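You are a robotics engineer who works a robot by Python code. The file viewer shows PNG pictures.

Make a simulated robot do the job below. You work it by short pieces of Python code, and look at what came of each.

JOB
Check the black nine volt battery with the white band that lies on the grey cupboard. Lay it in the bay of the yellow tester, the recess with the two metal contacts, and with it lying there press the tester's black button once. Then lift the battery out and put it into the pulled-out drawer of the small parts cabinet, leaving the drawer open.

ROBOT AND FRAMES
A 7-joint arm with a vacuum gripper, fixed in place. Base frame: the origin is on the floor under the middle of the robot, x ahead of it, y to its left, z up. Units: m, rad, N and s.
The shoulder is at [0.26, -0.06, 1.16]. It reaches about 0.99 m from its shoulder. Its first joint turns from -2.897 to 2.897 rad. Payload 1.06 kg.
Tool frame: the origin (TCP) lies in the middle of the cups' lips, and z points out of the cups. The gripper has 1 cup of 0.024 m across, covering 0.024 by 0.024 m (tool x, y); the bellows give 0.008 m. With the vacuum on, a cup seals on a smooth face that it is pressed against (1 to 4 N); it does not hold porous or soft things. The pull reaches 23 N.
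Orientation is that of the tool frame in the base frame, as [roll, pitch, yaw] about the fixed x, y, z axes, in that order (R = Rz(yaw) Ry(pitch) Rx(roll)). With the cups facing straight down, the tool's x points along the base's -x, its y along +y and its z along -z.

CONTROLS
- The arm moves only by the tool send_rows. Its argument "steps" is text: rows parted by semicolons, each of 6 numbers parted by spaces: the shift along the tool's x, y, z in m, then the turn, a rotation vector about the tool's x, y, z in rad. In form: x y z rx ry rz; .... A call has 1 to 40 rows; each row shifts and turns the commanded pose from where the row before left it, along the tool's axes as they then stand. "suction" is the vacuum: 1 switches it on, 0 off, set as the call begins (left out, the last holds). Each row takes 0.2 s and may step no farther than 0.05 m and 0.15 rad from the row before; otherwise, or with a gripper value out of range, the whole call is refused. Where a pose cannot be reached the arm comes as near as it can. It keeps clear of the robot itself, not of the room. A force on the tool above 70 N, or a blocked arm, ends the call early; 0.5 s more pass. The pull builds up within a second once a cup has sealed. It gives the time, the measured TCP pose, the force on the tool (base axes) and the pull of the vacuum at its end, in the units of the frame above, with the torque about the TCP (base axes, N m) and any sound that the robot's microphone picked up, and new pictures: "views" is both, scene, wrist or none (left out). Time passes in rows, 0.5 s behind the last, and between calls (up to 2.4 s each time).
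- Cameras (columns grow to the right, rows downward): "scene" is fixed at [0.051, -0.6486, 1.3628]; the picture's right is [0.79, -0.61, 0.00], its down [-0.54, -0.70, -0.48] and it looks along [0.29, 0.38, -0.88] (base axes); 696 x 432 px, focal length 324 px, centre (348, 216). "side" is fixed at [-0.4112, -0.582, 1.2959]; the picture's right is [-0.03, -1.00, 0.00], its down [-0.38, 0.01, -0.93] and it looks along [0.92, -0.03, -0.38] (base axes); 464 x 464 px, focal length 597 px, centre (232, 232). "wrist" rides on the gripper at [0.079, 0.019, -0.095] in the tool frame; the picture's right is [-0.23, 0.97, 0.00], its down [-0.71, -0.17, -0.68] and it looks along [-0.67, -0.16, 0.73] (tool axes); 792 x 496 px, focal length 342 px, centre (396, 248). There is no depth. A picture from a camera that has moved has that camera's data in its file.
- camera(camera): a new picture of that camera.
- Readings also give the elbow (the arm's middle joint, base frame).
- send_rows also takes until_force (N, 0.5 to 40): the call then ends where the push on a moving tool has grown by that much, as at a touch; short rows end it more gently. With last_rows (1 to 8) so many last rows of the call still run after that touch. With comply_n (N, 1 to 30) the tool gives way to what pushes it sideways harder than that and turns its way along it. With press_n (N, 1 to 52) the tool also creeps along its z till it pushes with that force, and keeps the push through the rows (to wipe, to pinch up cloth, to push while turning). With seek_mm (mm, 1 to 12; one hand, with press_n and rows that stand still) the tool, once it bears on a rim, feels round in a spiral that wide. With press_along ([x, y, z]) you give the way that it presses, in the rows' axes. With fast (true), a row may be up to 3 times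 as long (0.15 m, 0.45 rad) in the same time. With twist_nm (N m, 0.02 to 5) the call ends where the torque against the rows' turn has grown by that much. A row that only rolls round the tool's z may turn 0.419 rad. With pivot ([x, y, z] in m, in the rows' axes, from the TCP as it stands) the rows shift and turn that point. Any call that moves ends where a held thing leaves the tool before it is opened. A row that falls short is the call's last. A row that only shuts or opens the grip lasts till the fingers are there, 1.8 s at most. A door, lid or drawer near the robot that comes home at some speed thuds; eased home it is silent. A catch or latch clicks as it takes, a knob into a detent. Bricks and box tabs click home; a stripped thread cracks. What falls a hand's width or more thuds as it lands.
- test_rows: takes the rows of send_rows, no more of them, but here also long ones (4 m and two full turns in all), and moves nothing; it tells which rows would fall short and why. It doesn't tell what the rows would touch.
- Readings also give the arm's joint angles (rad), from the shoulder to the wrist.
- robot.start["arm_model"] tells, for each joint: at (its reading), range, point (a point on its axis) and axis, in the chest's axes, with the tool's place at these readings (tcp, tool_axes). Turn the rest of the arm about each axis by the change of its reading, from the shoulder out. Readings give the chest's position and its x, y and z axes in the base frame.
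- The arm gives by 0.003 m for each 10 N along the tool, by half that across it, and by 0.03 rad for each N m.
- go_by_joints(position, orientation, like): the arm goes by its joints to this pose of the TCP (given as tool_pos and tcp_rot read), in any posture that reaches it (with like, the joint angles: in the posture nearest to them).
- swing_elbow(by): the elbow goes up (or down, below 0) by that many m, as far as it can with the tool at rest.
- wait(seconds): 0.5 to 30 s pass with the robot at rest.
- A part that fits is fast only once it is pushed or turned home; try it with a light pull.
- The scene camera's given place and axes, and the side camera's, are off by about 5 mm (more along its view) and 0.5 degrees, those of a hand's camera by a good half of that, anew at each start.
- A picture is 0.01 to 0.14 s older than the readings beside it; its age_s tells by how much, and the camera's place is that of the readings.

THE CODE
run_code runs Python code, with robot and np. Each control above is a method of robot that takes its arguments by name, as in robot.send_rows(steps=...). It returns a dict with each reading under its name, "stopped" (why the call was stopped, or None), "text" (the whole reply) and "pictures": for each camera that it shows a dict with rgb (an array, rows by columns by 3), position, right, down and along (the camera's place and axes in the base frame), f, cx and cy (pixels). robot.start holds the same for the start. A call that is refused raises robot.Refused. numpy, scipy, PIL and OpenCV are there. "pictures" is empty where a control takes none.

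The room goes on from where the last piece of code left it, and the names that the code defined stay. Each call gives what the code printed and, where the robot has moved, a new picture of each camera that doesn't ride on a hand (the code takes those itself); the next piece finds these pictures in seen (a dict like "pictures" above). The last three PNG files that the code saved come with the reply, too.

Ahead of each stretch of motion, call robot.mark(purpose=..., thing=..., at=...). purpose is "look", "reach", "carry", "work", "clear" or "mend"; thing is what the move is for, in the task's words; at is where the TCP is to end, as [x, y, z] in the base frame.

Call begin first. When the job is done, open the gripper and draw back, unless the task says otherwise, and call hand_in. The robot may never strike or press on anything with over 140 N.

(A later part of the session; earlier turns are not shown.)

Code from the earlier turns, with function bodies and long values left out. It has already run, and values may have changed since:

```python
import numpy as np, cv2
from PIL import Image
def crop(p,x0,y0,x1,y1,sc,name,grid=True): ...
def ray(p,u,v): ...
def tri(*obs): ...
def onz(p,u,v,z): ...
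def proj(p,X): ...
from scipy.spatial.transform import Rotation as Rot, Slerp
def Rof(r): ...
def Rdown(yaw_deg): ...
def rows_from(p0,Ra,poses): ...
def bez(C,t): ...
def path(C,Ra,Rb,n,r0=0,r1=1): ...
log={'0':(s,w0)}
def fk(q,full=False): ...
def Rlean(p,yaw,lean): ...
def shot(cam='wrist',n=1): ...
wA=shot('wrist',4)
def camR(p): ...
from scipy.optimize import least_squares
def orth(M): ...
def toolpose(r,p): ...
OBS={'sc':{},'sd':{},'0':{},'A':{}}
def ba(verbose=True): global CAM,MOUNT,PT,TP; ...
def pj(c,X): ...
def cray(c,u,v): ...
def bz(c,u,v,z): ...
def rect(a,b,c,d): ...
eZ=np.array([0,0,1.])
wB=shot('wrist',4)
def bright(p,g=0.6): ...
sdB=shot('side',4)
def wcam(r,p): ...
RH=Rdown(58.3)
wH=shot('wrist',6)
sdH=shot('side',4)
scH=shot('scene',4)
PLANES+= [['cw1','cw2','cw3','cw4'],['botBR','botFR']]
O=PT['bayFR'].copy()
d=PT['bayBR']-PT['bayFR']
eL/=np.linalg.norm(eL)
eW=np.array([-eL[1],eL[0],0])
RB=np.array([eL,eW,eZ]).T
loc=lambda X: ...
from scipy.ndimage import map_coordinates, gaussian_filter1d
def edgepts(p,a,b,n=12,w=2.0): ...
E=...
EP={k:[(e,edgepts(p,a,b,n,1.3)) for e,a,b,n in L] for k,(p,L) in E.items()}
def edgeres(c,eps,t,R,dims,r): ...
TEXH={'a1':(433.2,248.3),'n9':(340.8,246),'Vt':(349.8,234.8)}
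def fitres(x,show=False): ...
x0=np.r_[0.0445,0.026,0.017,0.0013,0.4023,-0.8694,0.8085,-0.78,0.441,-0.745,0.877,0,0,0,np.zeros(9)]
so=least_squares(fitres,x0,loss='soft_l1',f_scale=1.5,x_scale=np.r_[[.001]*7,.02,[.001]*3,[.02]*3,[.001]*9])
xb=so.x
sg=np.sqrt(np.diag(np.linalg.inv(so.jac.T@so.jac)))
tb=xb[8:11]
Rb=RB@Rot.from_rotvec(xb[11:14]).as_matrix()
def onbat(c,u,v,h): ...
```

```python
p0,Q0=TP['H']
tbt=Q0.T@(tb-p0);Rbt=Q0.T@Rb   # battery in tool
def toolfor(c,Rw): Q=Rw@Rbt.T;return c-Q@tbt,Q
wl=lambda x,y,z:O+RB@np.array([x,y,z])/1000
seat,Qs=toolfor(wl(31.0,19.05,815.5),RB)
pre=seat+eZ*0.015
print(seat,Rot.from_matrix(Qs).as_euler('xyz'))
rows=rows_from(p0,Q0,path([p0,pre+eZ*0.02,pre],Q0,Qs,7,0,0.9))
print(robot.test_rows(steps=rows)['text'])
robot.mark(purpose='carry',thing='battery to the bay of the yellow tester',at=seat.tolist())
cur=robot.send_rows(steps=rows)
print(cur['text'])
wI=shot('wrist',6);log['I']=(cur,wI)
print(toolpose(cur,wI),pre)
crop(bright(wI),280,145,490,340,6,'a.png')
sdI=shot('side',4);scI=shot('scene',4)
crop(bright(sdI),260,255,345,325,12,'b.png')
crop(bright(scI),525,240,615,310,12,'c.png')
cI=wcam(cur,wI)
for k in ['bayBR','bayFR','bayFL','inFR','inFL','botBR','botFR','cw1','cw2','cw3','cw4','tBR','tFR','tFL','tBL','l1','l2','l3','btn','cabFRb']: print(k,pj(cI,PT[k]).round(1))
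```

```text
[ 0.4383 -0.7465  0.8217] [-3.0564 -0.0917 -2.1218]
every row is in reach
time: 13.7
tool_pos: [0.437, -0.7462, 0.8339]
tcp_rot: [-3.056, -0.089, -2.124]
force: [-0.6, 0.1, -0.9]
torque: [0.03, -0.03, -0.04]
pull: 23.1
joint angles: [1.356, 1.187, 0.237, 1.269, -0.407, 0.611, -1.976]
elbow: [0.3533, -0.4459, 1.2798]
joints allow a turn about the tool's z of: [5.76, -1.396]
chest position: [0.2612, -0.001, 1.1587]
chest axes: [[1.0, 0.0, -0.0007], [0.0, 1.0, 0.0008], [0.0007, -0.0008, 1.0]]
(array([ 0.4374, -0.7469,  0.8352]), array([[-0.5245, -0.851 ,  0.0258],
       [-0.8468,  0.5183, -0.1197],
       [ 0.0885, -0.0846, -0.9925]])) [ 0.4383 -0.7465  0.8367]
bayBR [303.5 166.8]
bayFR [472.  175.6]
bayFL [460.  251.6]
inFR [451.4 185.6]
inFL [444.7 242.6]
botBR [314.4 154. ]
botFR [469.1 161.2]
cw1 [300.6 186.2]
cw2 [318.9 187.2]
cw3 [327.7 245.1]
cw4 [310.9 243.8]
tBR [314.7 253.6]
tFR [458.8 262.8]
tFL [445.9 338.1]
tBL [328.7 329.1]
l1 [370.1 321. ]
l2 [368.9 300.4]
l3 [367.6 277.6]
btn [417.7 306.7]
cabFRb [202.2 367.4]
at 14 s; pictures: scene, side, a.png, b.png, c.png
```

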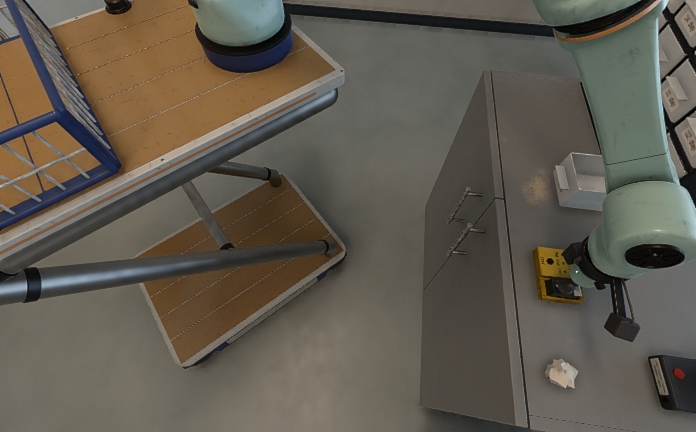

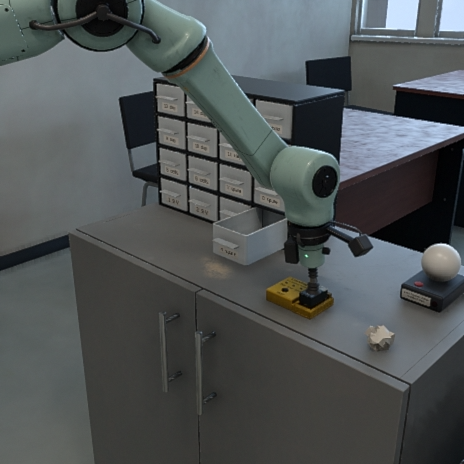

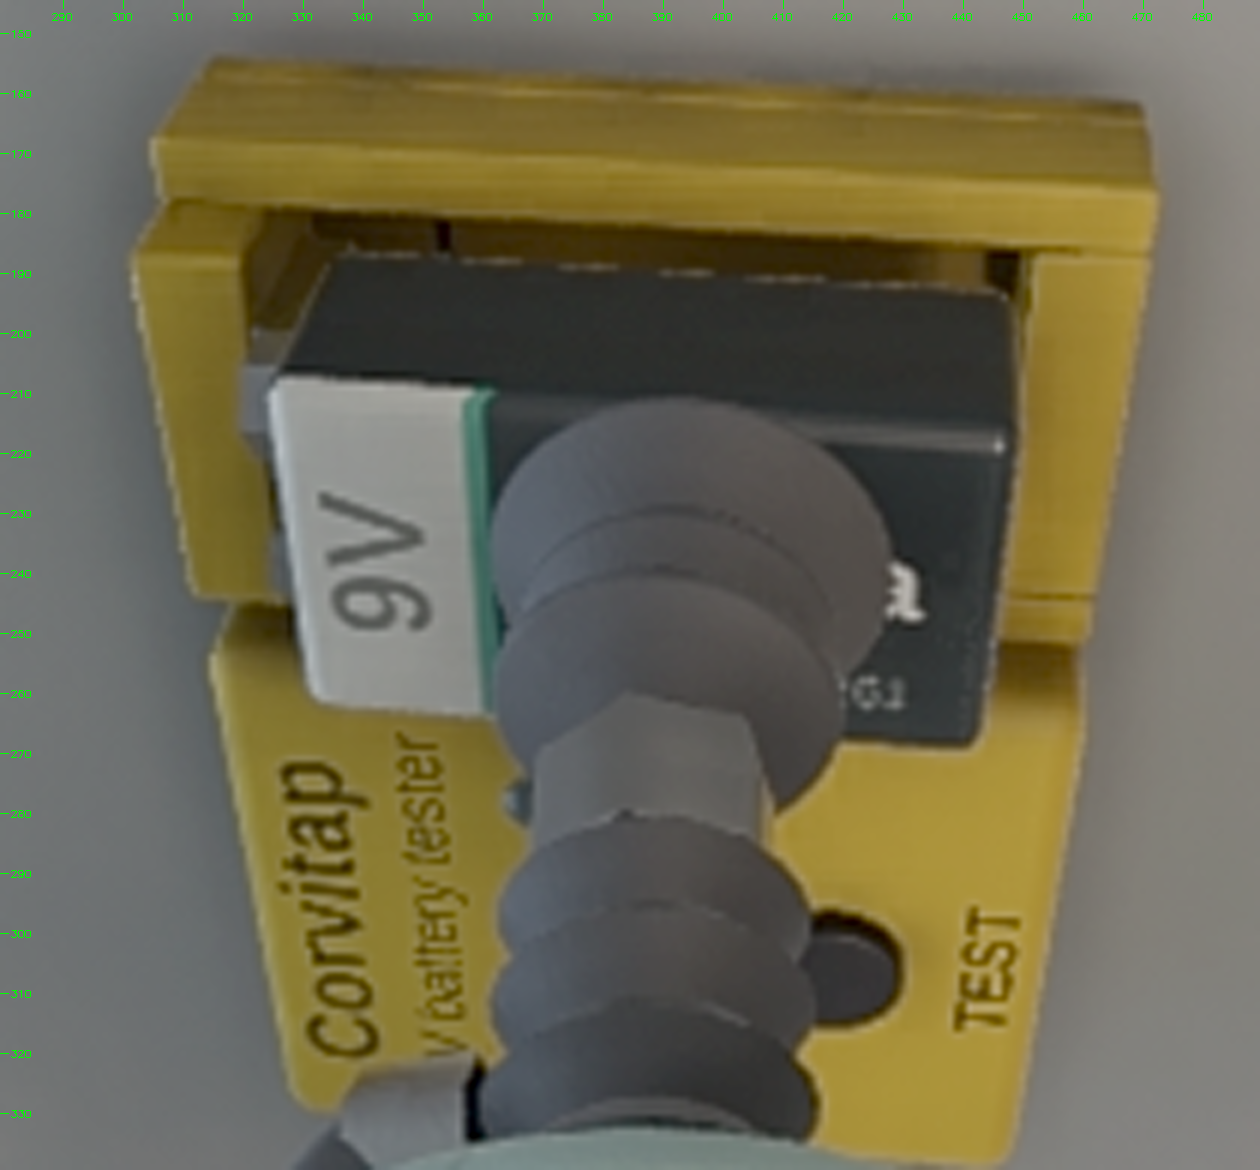

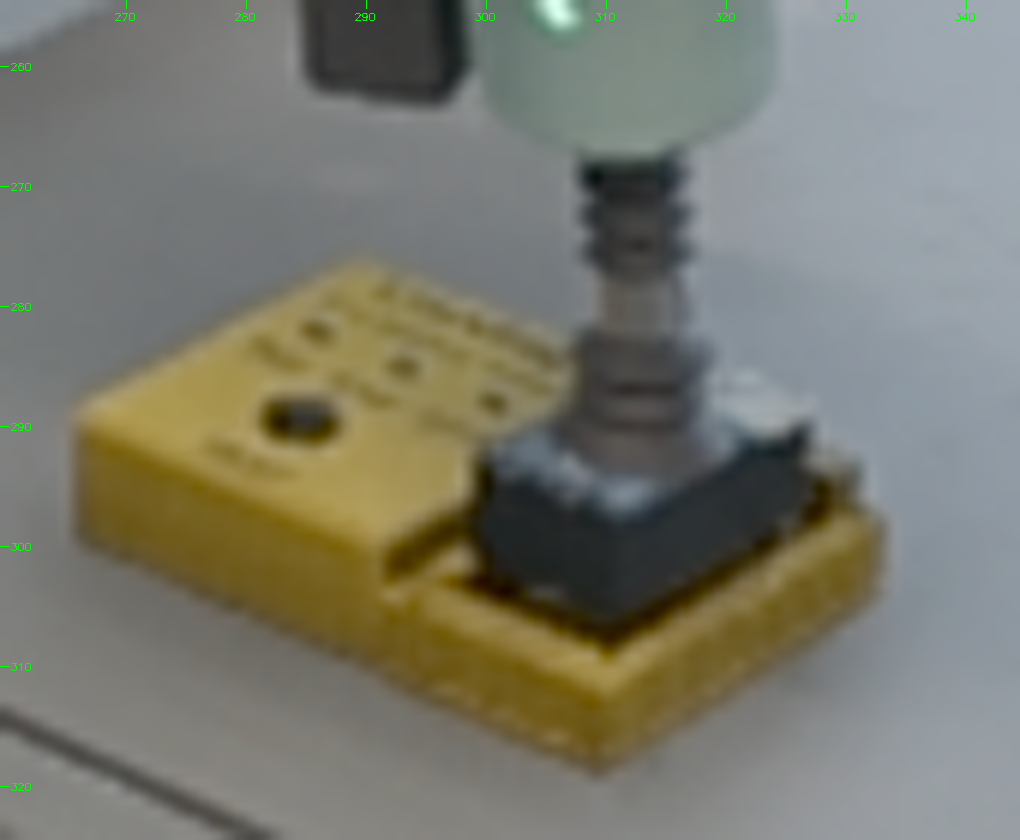

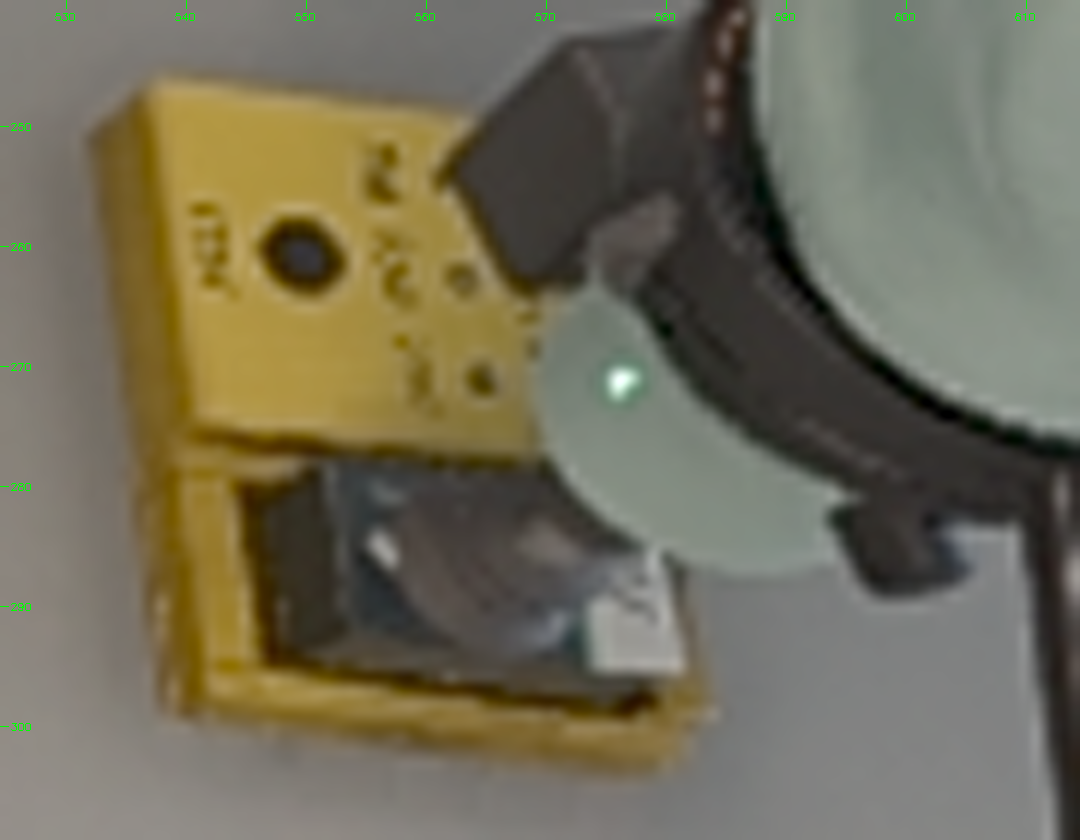

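```python
OBS['I']={'bayBR':(304.5,167.3),'bayFR':(473,176),'bayFL':(461,251.8),'inFR':(452,186.2),'botBR':(315,154),'botFR':(469.7,161.4),'cw1':(301.4,186.3),'cw2':(319.6,187),'cw4':(311.8,243.9),'btn':(418.2,307)}
ba(False)
O=PT['bayFR'].copy();O[2]=0
d=PT['bayBR']-PT['bayFR'];print('bay angle',np.degrees(np.arctan2(d[1],d[0])))
eL=d*[1,1,0];eL/=np.linalg.norm(eL);eW=np.array([-eL[1],eL[0],0]);RB=np.array([eL,eW,eZ]).T
for k in ['bayBR','bayFL','inFR','inFL','cw2','cw3','plus','btn','l2']: print(k,loc(PT[k]).round(1))
print({k:(pj(CAM['I'],PT[k])-v).round(1).tolist() for k,v in OBS['I'].items()})
EI=[(e,edgepts(wI,np.add(a,(0,-0.9)),np.add(b,(0,-0.9)),n,1.2)) for e,a,b,n in E['H'][1]]
ESd=[(e,edgepts(sdI,a,b,n,1.2)) for e,a,b,n in [((-1,1,0),(299.3,293.5),(299,296),2)]]
TEXI={k:np.add(v,(0,-0.9)) for k,v in TEXH.items()}
p0,Q0=TP['I'];tpred=p0+Q0@tbt;Rpred=Q0@Rbt
print('pred',loc(tpred),np.degrees(Rot.from_matrix(RB.T@Rpred).as_rotvec()))
def f2(x):
    t=tpred+x[:3];R=Rpred@Rot.from_rotvec(x[3:]).as_matrix()
    return np.r_[edgeres(CAM['I'],EI,t,R,xb[:3],xb[3])/0.25,x[:3]/0.0004,x[3:]/0.01]
so2=least_squares(f2,np.zeros(6),loss='soft_l1',x_scale=[.001]*3+[.02]*3)
tI=tpred+so2.x[:3];RI=Rpred@Rot.from_rotvec(so2.x[3:]).as_matrix()
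print('fit',loc(tI),np.degrees(Rot.from_matrix(RB.T@RI).as_rotvec()),so2.fun.round(1))
def overlay(p,c,t,R,box,scl,name):
    x0,y0,x1,y1=box;im=cv2.resize(bright(p)['rgb'][y0:y1,x0:x1],None,fx=scl,fy=scl,interpolation=cv2.INTER_CUBIC).copy()
    import itertools
    V=list(itertools.product([-1,1],repeat=3))
    for a in V:
        for b in V:
            if a<b and np.abs(np.subtract(a,b)).sum()==2:
                q=[tuple(((pj(c,t+R@(np.array(v)*(xb[:3]/2-0.0004)))-[x0,y0]+.5)*scl).astype(int).tolist()) for v in(a,b)]
                cv2.line(im,*q,(255,0,0),1)
    Image.fromarray(im).save(name)
overlay(sdI,CAM['sd'],tI,RI,(280,270,345,325),12,'a.png');overlay(scI,CAM['sc'],tI,RI,(530,260,595,310),12,'b.png')
```

```text
bay angle -45.14044003874269
bayBR [ 65.9  -0.  816. ]
bayFL [ -0.2  37.8 816. ]
inFR [  7.4   4.8 816. ]
inFL [  7.2  33.2 815.9]
cw2 [ 58.5   4.7 822.8]
cw3 [ 58.5  33.5 822.8]
plus [ 48.7  25.1 806.8]
btn [ 17.2  65.3 826.5]
l2 [ 41.4  66.2 824.1]
{'bayBR': [-0.1, -0.1], 'bayFR': [-0.1, -0.1], 'bayFL': [-0.2, 0.0], 'inFR': [0.1, -0.2], 'botBR': [0.1, 0.1], 'botFR': [0.0, 0.0], 'cw1': [-0.0, 0.1], 'cw2': [0.1, 0.2], 'cw4': [-0.1, 0.0], 'btn': [0.1, -0.1]}
pred [ 31.0517  17.9624 829.0688] [ 0.1703  0.0472 -0.2127]
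fit [ 31.1368  17.8109 828.7549] [ 0.785   0.0915 -0.0649] [ 2.5  3.7  4.4  2.9 -1.4 -3.6 -2.2  4.5  2.6 -0.8  1.8  3.2  0.7  2.3
 -1.8 -3.1  6.4 -1.6 -0.7  1.   0.6 -0.1 -0.5  0.4 -0.1 -0.3 -0.2 -1.
 -1.4  4.7 -2.8 -0.4 -0.4 -0.6  0.2  0.1 -0.7  0.7  0.6  0.1  1.   1.1
  1.   0.7  0.2  0.6 -0.   0.7 -0.2  0.1 -3.  -2.7 -2.8 -3.3 -0.1 -0.4
 -0.8  1.1  0.1  0.3]
at 14 s; pictures: a.png, b.png
```

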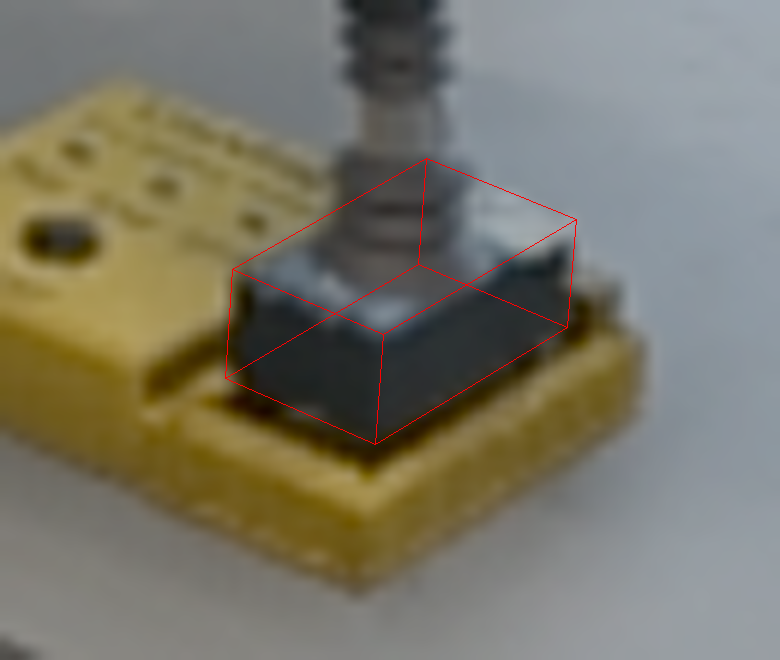

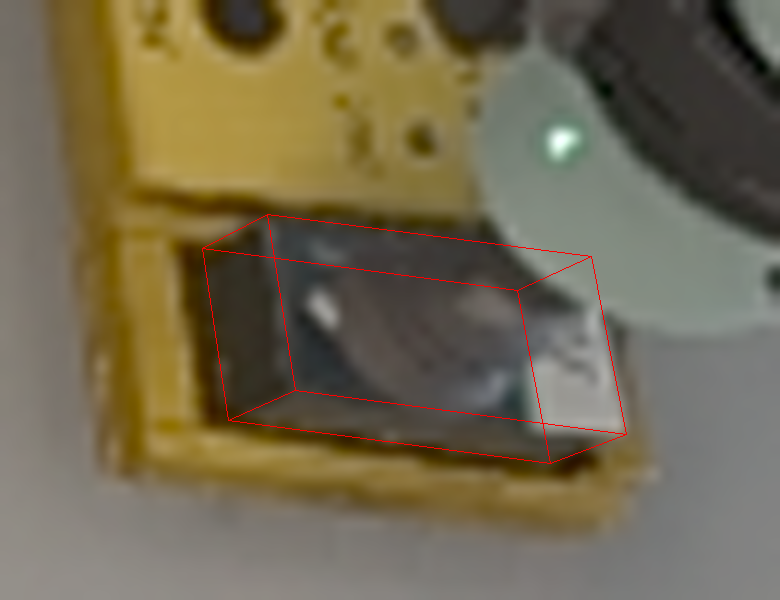

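```python
p0,Q0=TP['I'];dl=0.0012*eW-0.0001*eL
way=[p0+dl*0.8-eZ*0.0012,p0+dl-eZ*0.003]+[p0+dl-eZ*z for z in [0.0055,0.008,0.010,0.0118,0.013,0.014,0.015,0.016,0.017]]
rows=rows_from(p0,Q0,[(q,Q0) for q in way])
cur=robot.send_rows(steps=rows,until_force=3)
print(cur['text'])
wJ=shot('wrist',6);log['J']=(cur,wJ)
print(loc(toolpose(cur,wJ)[0]),loc(p0))
crop(bright(wJ),280,165,490,360,6,'a.png')
sdJ=shot('side',4);scJ=shot('scene',4)
overlay(sdJ,CAM['sd'],wl(31,19,815.5),RB,(280,270,345,325),12,'b.png');overlay(scJ,CAM['sc'],wl(31,19,815.5),RB,(530,260,595,310),12,'c.png')
cJ=wcam(cur,wJ)
for k in ['bayBR','bayFR','bayFL','inFR','botBR','botFR','cw1','cw2','cw4','btn']: print(k,pj(cJ,PT[k]).round(1))
```

```text
time: 16.1
tool_pos: [0.4395, -0.7455, 0.8219]
tcp_rot: [-3.057, -0.091, -2.122]
force: [0.5, 0.3, 0.8]
torque: [0.07, 0.0, 0.01]
pull: 23.1
joint angles: [1.351, 1.213, 0.234, 1.255, -0.412, 0.599, -1.97]
elbow: [0.355, -0.4486, 1.2726]
joints allow a turn about the tool's z of: [5.76, -1.396]
chest position: [0.2612, -0.0009, 1.1587]
chest axes: [[1.0, 0.0, -0.0007], [0.0, 1.0, 0.0008], [0.0007, -0.0008, 1.0]]
stopped in row 10: the force on the tool changed by as much as was asked; the commanded pose now lies on the row's line, as far along as the tool got
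[ 30.5878  18.2808 821.8021] [ 29.9607  15.7176 835.2265]
bayBR [293.7 177.3]
bayFR [478.9 187.5]
bayFL [464.6 267.9]
inFR [455.8 198.3]
botBR [306.2 162.3]
botFR [474.9 170.8]
cw1 [290.2 198.6]
cw2 [310.2 199.6]
cw4 [302.7 259.5]
btn [418.4 326.3]
at 16 s; pictures: scene, side, a.png, b.png, c.png
```

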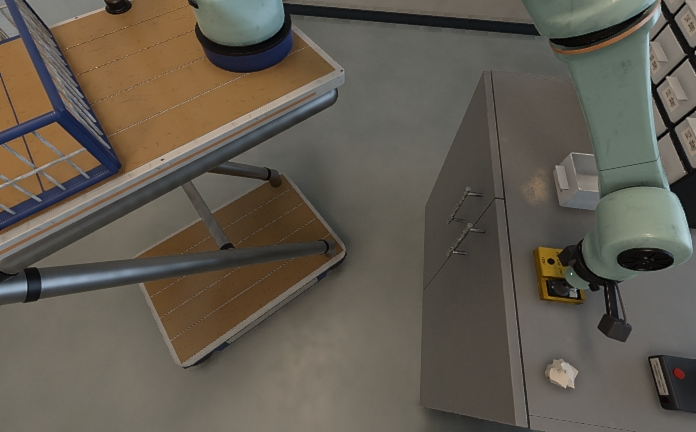

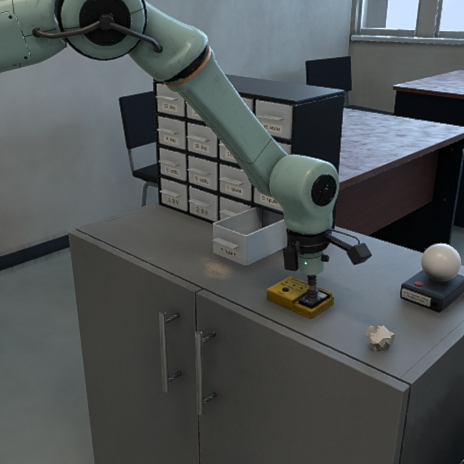

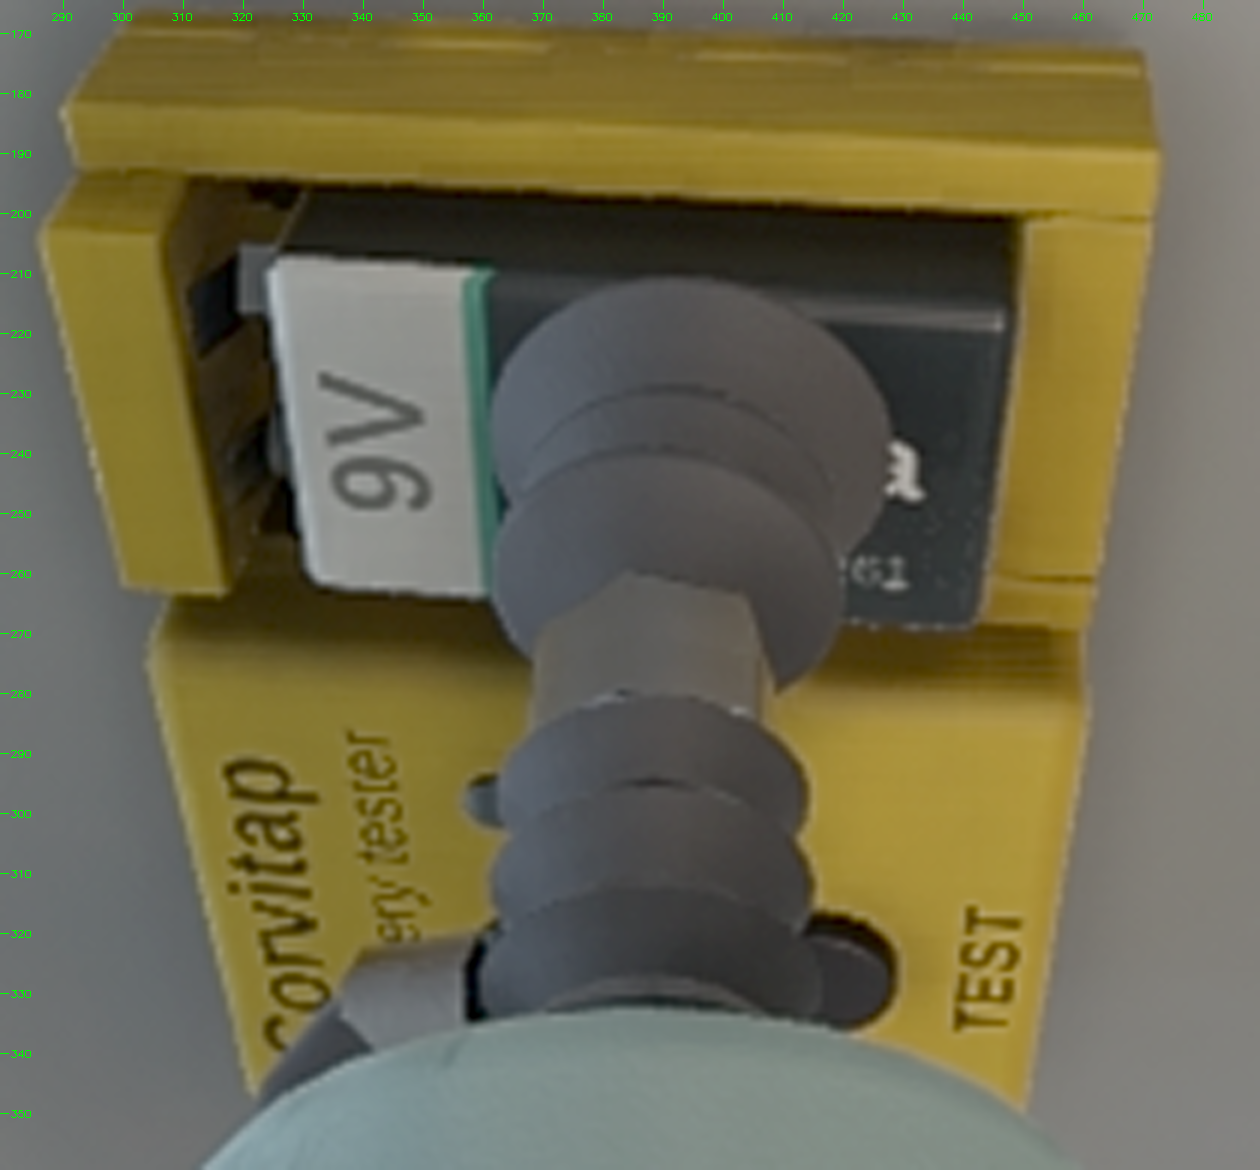

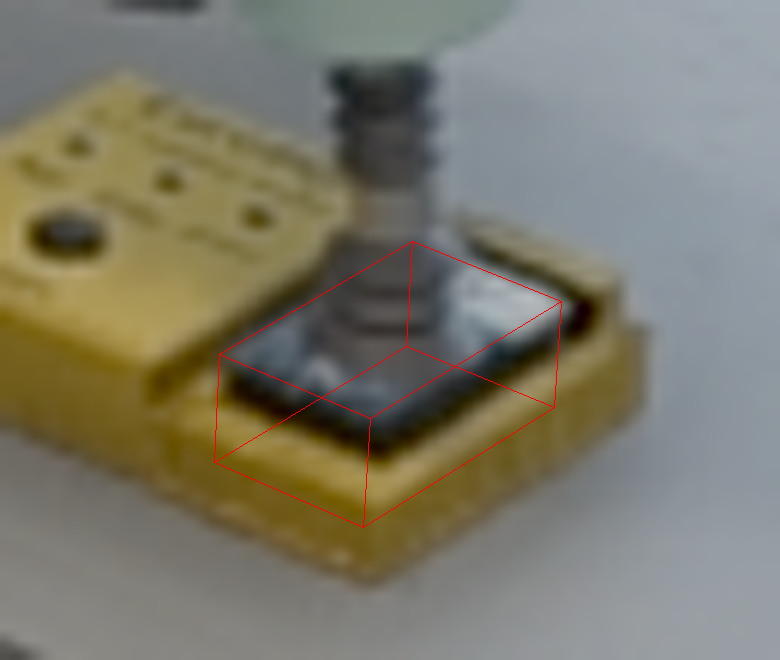

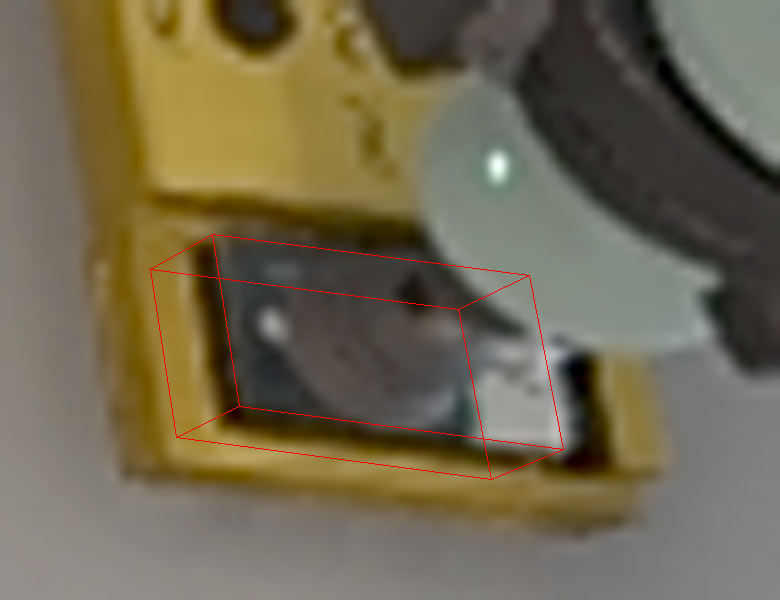

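```python
TL={k:loc(PT[k])/1000 for k in ['bayBR','bayFR','bayFL','inFR','inFL','botBR','botFR','cw1','cw2','cw3','cw4','btn','l1','l2','l3','tFL','tFR','tBR','tBL','plus']}
def fit_tester(c,obs,free=False):
    c0=np.array([0.033,0.019,0.807])
    def X(x,k): return O+RB@(c0+x[:3]+Rot.from_rotvec(x[3:]).as_matrix()@(TL[k]-c0))
    def f(x): return np.r_[np.concatenate([(pj(c,X(x,k))-uv)/0.4 for k,uv in obs.items()]),x[2]/(0.01 if free else 0.0005),x[3:5]/(0.1 if free else 0.002)]
    r=least_squares(f,np.zeros(6),x_scale=[.001]*3+[.02]*3);print('shift mm',r.x[:3]*1000,'deg',np.degrees(r.x[3:]),'rms',r.fun.std())
    return {k:X(r.x,k) for k in TL}
oJ={'bayBR':(289.5,181.3),'bayFR':(473.5,189.3),'bayFL':(461.5,269.7),'inFR':(450.6,200.4),'botFR':(470,172.8),'cw1':(286,202.3),'cw2':(306.3,203),'cw3':(317.7,263.8),'cw4':(300.2,262.7),'btn':(416.5,328)}
TJ=fit_tester(cJ,oJ);fit_tester(cJ,oJ,True)
print(TJ['btn'],PT['btn'])
im=[cv2.resize(bright(p)['rgb'][270:325,260:340],None,fx=9,fy=9,interpolation=cv2.INTER_CUBIC) for p in (sdI,sdJ)]
Image.fromarray(np.vstack(im)).save('a.png')
```

```text
shift mm [1.4951 1.1519 0.2563] deg [0.0396 0.0274 0.7425] rms 0.4180828525623437
shift mm [1.4814 1.1793 0.2577] deg [0.1678 0.1823 0.8327] rms 0.35476490579989456
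[ 0.4649 -0.7031  0.8268] [ 0.4636 -0.7031  0.8265]
at 16 s; pictures: a.png
```

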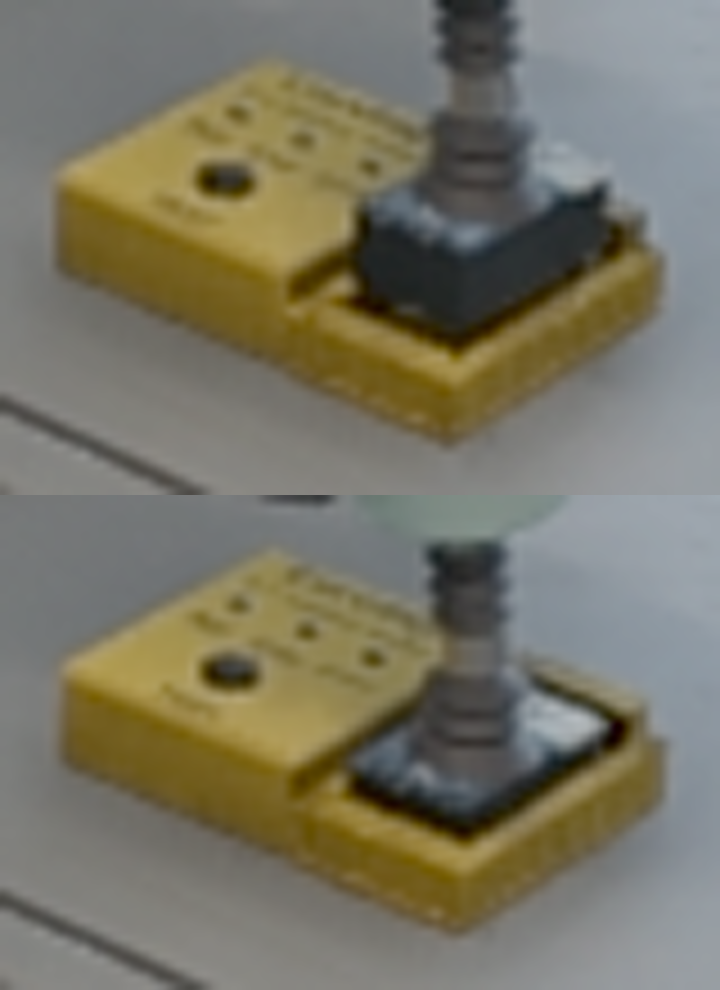

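```python
p0,Q0=toolpose(cur,wJ)
BT=TJ['btn'].copy();BT[2]=0.8265
robot.mark(purpose='clear',thing='battery in the bay of the yellow tester',at=p0.tolist())
cur=robot.send_rows(steps='0 0 0 0 0 0',suction=0)
print(cur['pull'],cur['force'])
if cur['pull']>2: cur=robot.wait(seconds=0.5);print(cur['pull'])
assert cur['pull']<2
robot.mark(purpose='reach',thing="tester's black button",at=BT.tolist())
K=BT+eZ*0.014
rows=rows_from(p0,Q0,path([p0,p0+eZ*0.035,K+eZ*0.018,K],Q0,RH,8,0.1,1))
cur=robot.send_rows(steps=rows)
print(cur['text'])
wK=shot('wrist',6);log['K']=(cur,wK)
print(toolpose(cur,wK),K)
crop(bright(wK),230,20,480,300,4,'a.png')
sdK=shot('side',4);scK=shot('scene',4)
crop(bright(sdK),260,255,345,325,11,'b.png')
cK=wcam(cur,wK)
for k in ['bayBR','bayFR','bayFL','inFR','botBR','botFR','cw1','cw2','cw3','cw4','btn','l1','l2','l3']: print(k,pj(cK,TJ[k]).round(1))
```

```text
0.0 [-0.4, -0.1, 0.9]
time: 19.0
tool_pos: [0.4643, -0.7032, 0.8404]
tcp_rot: [-3.139, -0.002, -2.12]
force: [-0.1, -0.3, 0.8]
torque: [-0.01, -0.03, 0.0]
pull: 0.0
joint angles: [1.319, 1.148, 0.262, 1.332, -0.374, 0.705, -1.943]
elbow: [0.3675, -0.4378, 1.2956]
joints allow a turn about the tool's z of: [5.585, -1.396]
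chest position: [0.2617, -0.002, 1.1593]
chest axes: [[1.0, 0.0, -0.0009], [0.0, 1.0, 0.0015], [0.0009, -0.0015, 1.0]]
(array([ 0.4648, -0.7025,  0.8411]), array([[-0.5229, -0.8524,  0.0014],
       [-0.8524,  0.5229, -0.0029],
       [ 0.0017, -0.0027, -1.    ]])) [ 0.4649 -0.7031  0.8405]
bayBR [219.5  12.3]
bayFR [442.2  10.1]
bayFL [434.1 133.1]
inFR [416.7  29.3]
botBR [236.5   6.1]
botFR [437.2   3.7]
cw1 [217.   36.1]
cw2 [241.9  35.7]
cw3 [268.  131.4]
cw4 [246.5 131.2]
btn [388.5 210.2]
l1 [334.8 238.2]
l2 [329.8 209. ]
l3 [324.2 175.6]
at 19 s; pictures: scene, side, a.png, b.png
```

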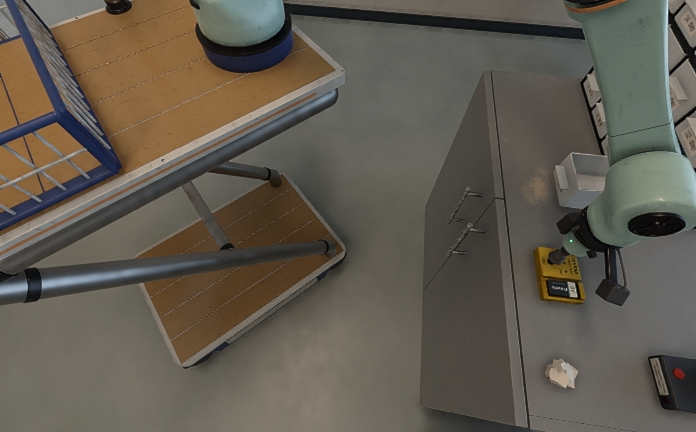

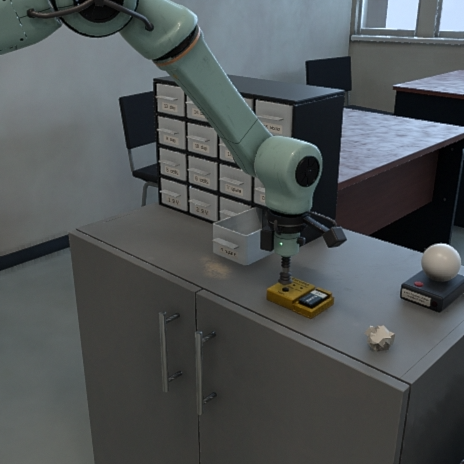

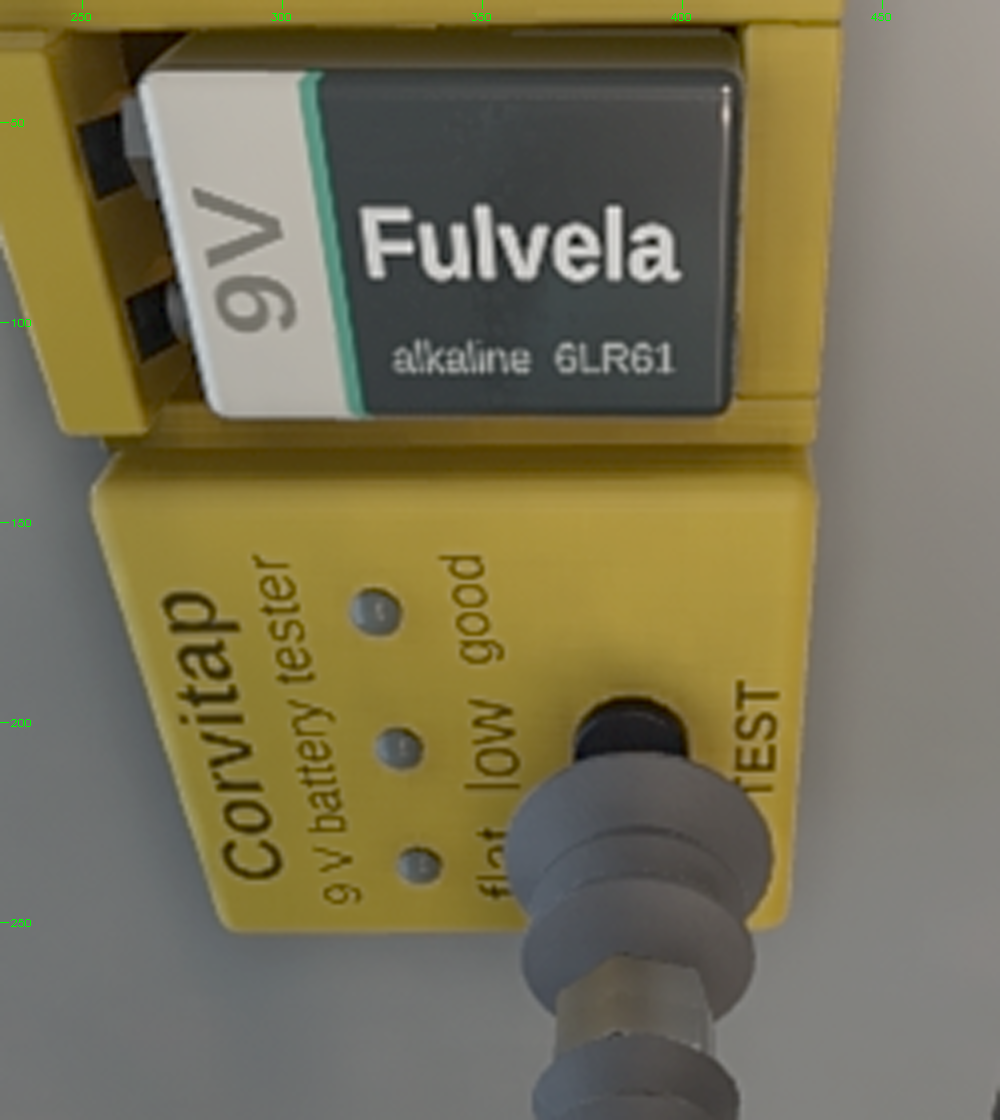

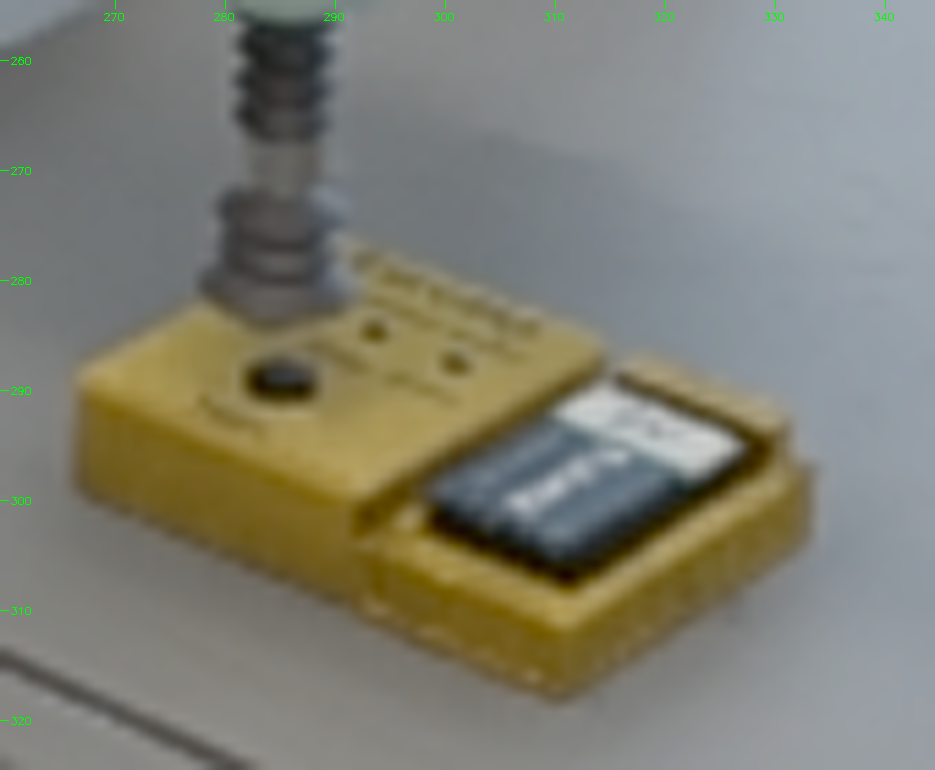

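```python
oK={'bayFL':(433,130),'inFR':(415.5,25.5),'cw2':(240.3,31.8),'cw3':(266.5,128),'cw4':(245,128),'l3':(323.3,172.5),'l2':(329,206.5),'l1':(334,235.7),'btn':(387.3,207.3)}
TK=fit_tester(cK,oK)
TEXK={'F0':(319.7,71.7),'a1':(398.5,89.5),'n9':(290,95),'Vt':(300,73.7)}
Ra=Rot.from_euler('z',xb[7]).as_matrix()
TEXL={k:Ra.T@(bz(CAM['B'],*OBS['B'][k],xb[6]+xb[2]/2)-xb[4:7]) for k in TEXK}
EK=[(e,edgepts(wK,a,b,n,1.3)) for e,a,b,n in [((-1,0,1),(415.3,45),(412,117),10),((0,1,1),(325,123.5),(405,123.2),10),((0,1,1),(290,123.7),(314,123.7),4),((1,0,1),(271,73),(274.5,88),4),((1,0,1),(279,109),(281,118),3)]]
def f3(x):
    t=x[:3];R=RB@Rot.from_rotvec(x[3:]).as_matrix()
    return np.r_[edgeres(cK,EK,t,R,xb[:3],xb[3])/0.3,np.concatenate([(pj(cK,t+R@TEXL[k])-uv)/0.7 for k,uv in TEXK.items()])]
so3=least_squares(f3,np.r_[wl(31,20,815.5),0,0,0],loss='soft_l1',x_scale=[.001]*3+[.02]*3)
tK=so3.x[:3];print(loc(tK),np.degrees(so3.x[3:]),so3.fun.round(1))
print('bay centre',loc((TK['inFR']+TK['inFL']+TK['cw2']+TK['cw3'])/4),'btn',TK['btn'],bz(cK,387.3,207.3,0.8265))
```

```text
shift mm [ 1.9023  0.251  -0.3458] deg [-0.0161 -0.0048  0.7483] rms 0.39647754250952827
[ 31.945   19.4633 815.193 ] [1.3089 0.1699 0.1805] [ 0.2  0.1  0.8  0.1  0.2  0.2 -0.2  0.9 -1.8 -1.  -0.7 -0.6 -0.6 -0.3
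 -0.3 -0.3 -0.1 -0.   0.1  0.3  1.   0.9  0.9  1.6  0.1 -0.   0.1  0.1
 -0.4 -0.4 -0.4  1.6  0.4  1.  -2.2  0.6  0.8  0.   3.7]
bay centre [ 34.7752  19.301  819.0514] btn [ 0.4646 -0.704   0.8261] [ 0.4644 -0.7043  0.8265]
at 19 s; pictures: none, as the robot has not moved
```

```python
p0,Q0=toolpose(cur,wK)
BT=np.array([0.4645,-0.7041,0.8262])
way=[BT+eZ*z for z in [0.010,0.005,0.001,-0.002,-0.0045,-0.0065,-0.008,-0.009]]
robot.mark(purpose='work',thing="tester's black button",at=way[-1].tolist())
cur=robot.send_rows(steps=rows_from(p0,Q0,[(q,Q0) for q in way]),until_force=10,views='wrist')
print(cur['text'])
wP=shot('wrist',3);log['P']=(cur,wP)
print(toolpose(cur,wP)[0])
crop(wP,210,20,480,340,3,'a.png')
sdP=shot('side',3)
crop(bright(sdP),260,255,345,325,11,'b.png')
```

```text
time: 20.7
tool_pos: [0.4637, -0.7055, 0.8198]
tcp_rot: [-3.137, -0.002, -2.12]
force: [1.3, -1.5, 3.9]
torque: [0.01, 0.03, -0.03]
pull: 0.0
joint angles: [1.318, 1.194, 0.26, 1.3, -0.384, 0.689, -1.944]
elbow: [0.3687, -0.4426, 1.2778]
joints allow a turn about the tool's z of: [5.585, -1.396]
chest position: [0.2616, -0.0019, 1.1593]
chest axes: [[1.0, 0.0, -0.0009], [0.0, 1.0, 0.0015], [0.0009, -0.0015, 1.0]]
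[ 0.4636 -0.7058  0.8195]
at 21 s; pictures: scene, side, a.png, b.png
```

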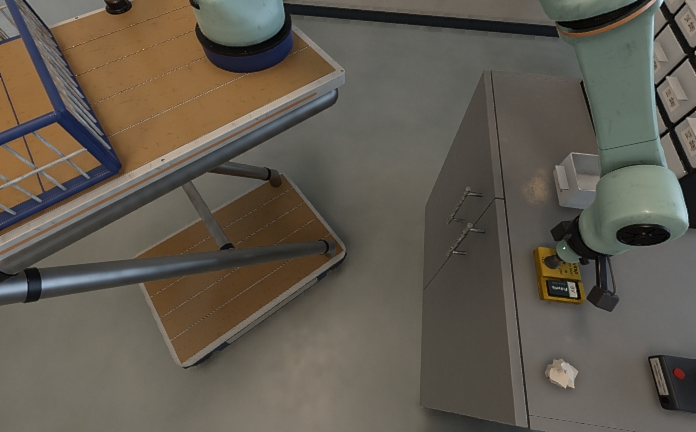

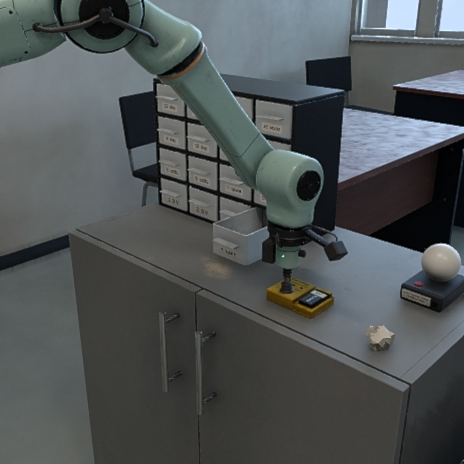

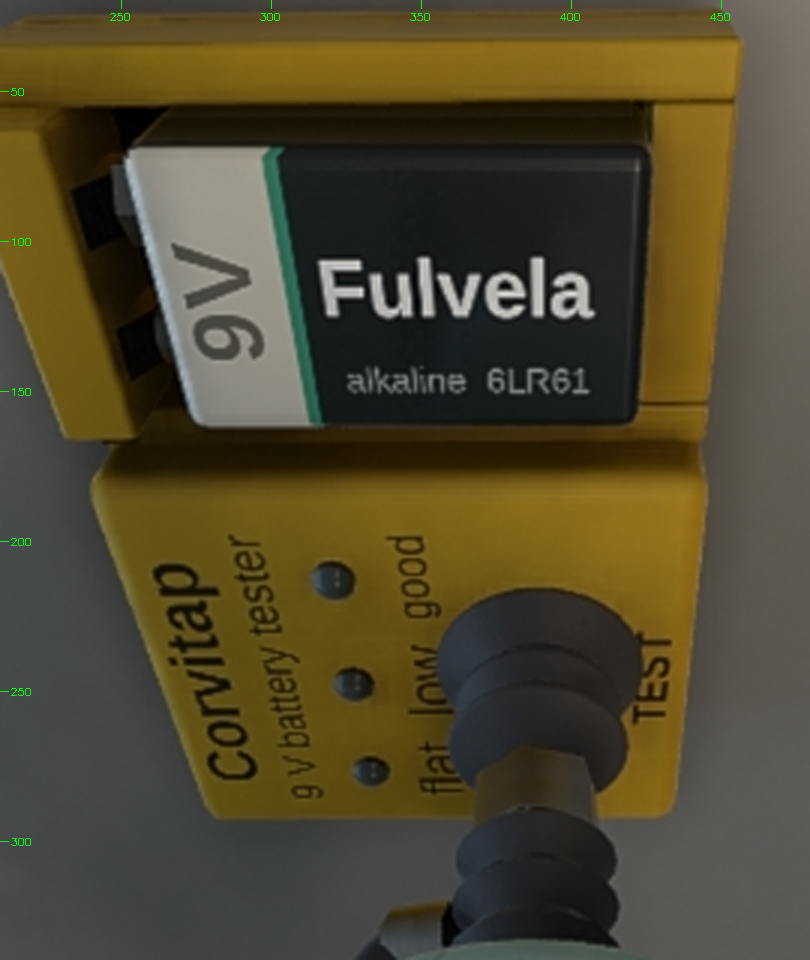

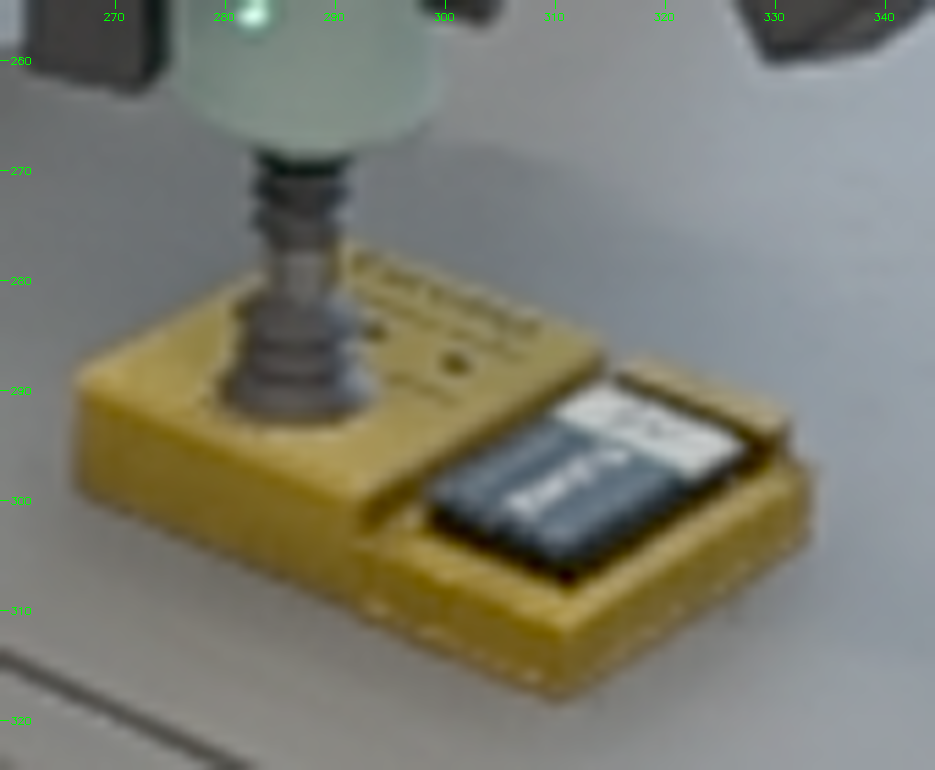

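```python
cP=wcam(cur,wP)
oP={'bayFR':(457.3,33),'inFR':(427.5,53),'cw3':(255.5,165.7),'cw4':(231,165.5),'l3':(320.3,213),'l2':(327.2,247.7),'l1':(333,276.5),'bayFL':(444.7,166.3)}
TPp=fit_tester(cP,oP)
print('btn',TPp['btn'],'l2',TPp['l2'],'tool',toolpose(cur,wP)[0])
w1=cur['pictures']['wrist']
ims=[cv2.resize(bright(p)['rgb'][190:340,300:440],None,fx=5,fy=5,interpolation=cv2.INTER_CUBIC) for p in (wK,w1,wP)]
Image.fromarray(np.hstack(ims)).save('a.png')
def lipfit(p,cy,lat=False):
    g=p['rgb'].astype(float);g=g[...,0]-g[...,2];P_=[]
    for a in np.radians(np.linspace(-200,20,40)):
        rr=np.arange(0.8,1.2,0.003);X=389.5+33.5*rr*np.cos(a);Y=cy+26*rr*np.sin(a)
        dg=gaussian_filter1d(map_coordinates(g,[Y,X],order=3),6,order=1);i=dg.argmax();P_.append((X[i],Y[i]))
    def f(x):
        out=[];R=Rot.from_rotvec([x[4],x[5],0]).as_matrix()
        for uv in P_:
            o,d=cray(CAM['tool'],*uv);o=R.T@(o-x[:3]);d=R.T@d;q=o-d*o[2]/d[2];out.append((np.hypot(*q[:2])-x[3])/0.0001)
        return np.r_[out,x[4:6]/0.01,x[:2]/0.00005]
    r=least_squares(f,[0,0,0,0.012,0,0],loss='cauchy',x_scale=[.001]*4+[.02]*2);return r.x[:4]*1000,np.degrees(r.x[4:])
print(lipfit(wK,233.5));print(lipfit(wP,241))
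for i in range(3):
    r=robot.camera(camera='wrist');p=r['pictures']['wrist'];print([p['rgb'][int(v)-2:int(v)+3,int(u)-2:int(u)+3].mean((0,1)).round() for u,v in (oP['l1'],oP['l2'],oP['l3'])])
```

```text
shift mm [ 1.2274 -0.68    0.2373] deg [0.0493 0.0179 0.6265] rms 0.9507124783162799
btn [ 0.4635 -0.7042  0.8268] l2 [ 0.4814 -0.7205  0.8243] tool [ 0.4636 -0.7058  0.8195]
(array([ 0.0066, -0.0709, -0.6812, 12.5714]), array([ 0.1125, -1.036 ]))
(array([-0.0059,  0.0331, -5.0259, 12.5597]), array([-0.0607, -0.302 ]))
[array([34., 37., 35.]), array([36., 38., 36.]), array([42., 45., 44.])]
[array([37., 39., 37.]), array([39., 41., 39.]), array([45., 49., 47.])]
[array([34., 37., 35.]), array([36., 39., 36.]), array([42., 46., 44.])]
at 21 s; pictures: none, as the robot has not moved
```

```python
def gray(p): return cv2.cvtColor(p['rgb'],cv2.COLOR_RGB2GRAY).astype(np.float32)
def refine(pA,cA,pB,cB,regs):
    # move camera B so that the planar textures match those of camera A
    XA=[];VA=[]
    def hp(p):
        g=np.log(gray(p)+8);return cv2.GaussianBlur(g,(0,0),1.0)-cv2.GaussianBlur(g,(0,0),4)
    gA,gB=hp(pA),hp(pB)
    for (x0,x1,y0,y1,z) in regs:
        xs,ys=np.meshgrid(np.arange(x0,x1,0.35),np.arange(y0,y1,0.35))
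        X=O+np.c_[xs.ravel(),ys.ravel(),np.full(xs.size,z)]@RB.T/1000;XA.append(X)
    X=np.vstack(XA);uv=pj(cA,X);va=map_coordinates(gA,[uv[:,1],uv[:,0]],order=1);m=X.mean(0)
    def cam(x):
        R=Rot.from_rotvec(x[3:]).as_matrix();return (m+R@(cB[0]-m)+x[:3],R@cB[1],*cB[2:])
    def f(x):
        uv=pj(cam(x),X);return np.r_[map_coordinates(gB,[uv[:,1],uv[:,0]],order=1)-va,x[3:]/0.002*0.1]
    r=least_squares(f,np.zeros(6),x_scale=[.001]*3+[.01]*3,diff_step=None,loss='soft_l1',f_scale=0.05)
    print('refine',r.x[:3]*1000,np.degrees(r.x[3:]),r.fun.std(),va.std());return cam(r.x)
def toolof(c): Q=c[1]@CAM['tool'][1].T;return c[0]-Q@CAM['tool'][0],Q
REG=[(37,62,45,89,823.6),(13,50,10,30,823.9)]
cP2=refine(wK,cK,wP,cP,REG)
print('tool K',loc(toolof(cK)[0]),'tool P',loc(toolof(cP2)[0]),'btn',loc(TK['btn']),'top',loc(TK['l2']),loc(TK['tFR']))
def led(p,box):
    x0,y0,x1,y1=box;g=p['rgb'][y0:y1,x0:x1].astype(float);v=g[...,1]-0.5*g[...,0];v=cv2.GaussianBlur(v,(0,0),0.7)-cv2.GaussianBlur(v,(0,0),2.5)
    y,x=np.unravel_index(v.argmax(),v.shape);w_=np.clip(v[y-2:y+3,x-2:x+3],0,None);yy,xx=np.mgrid[-2:3,-2:3]
    return np.array([x0+x+(w_*xx).sum()/w_.sum(),y0+y+(w_*yy).sum()/w_.sum()])
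print(led(sdK,(278,236,290,250)),led(sdP,(278,250,290,262)),pj(CAM['sd'],toolof(cK)[0]),pj(CAM['sd'],toolof(cP2)[0]+eZ*0.00435))
sdP=shot('side',8);scP=shot('scene',8)
ims=[cv2.resize(bright(p)['rgb'][235:305,265:305],None,fx=12,fy=12,interpolation=cv2.INTER_CUBIC) for p in (sdK,sdP)]
Image.fromarray(np.hstack(ims)).save('b.png')
crop(bright(wP),300,190,450,320,7,'a.png')
```

```text
refine [ 0.9724  0.2219 -0.3183] [ 0.1188  0.337  -0.0252] 0.04016440234181911 0.18357246
tool K [ 17.5499  66.5232 841.0786] tool P [ 19.5896  64.1414 819.2599] btn [ 18.454   65.303  826.1328] top [ 42.6395  66.5705 823.6964] [  2.4156  37.5703 823.4158]
[280.7854 243.3342] [282.666 255.63 ] [284.5071 280.9656] [286.0287 290.3349]
at 21 s; pictures: b.png, a.png
```

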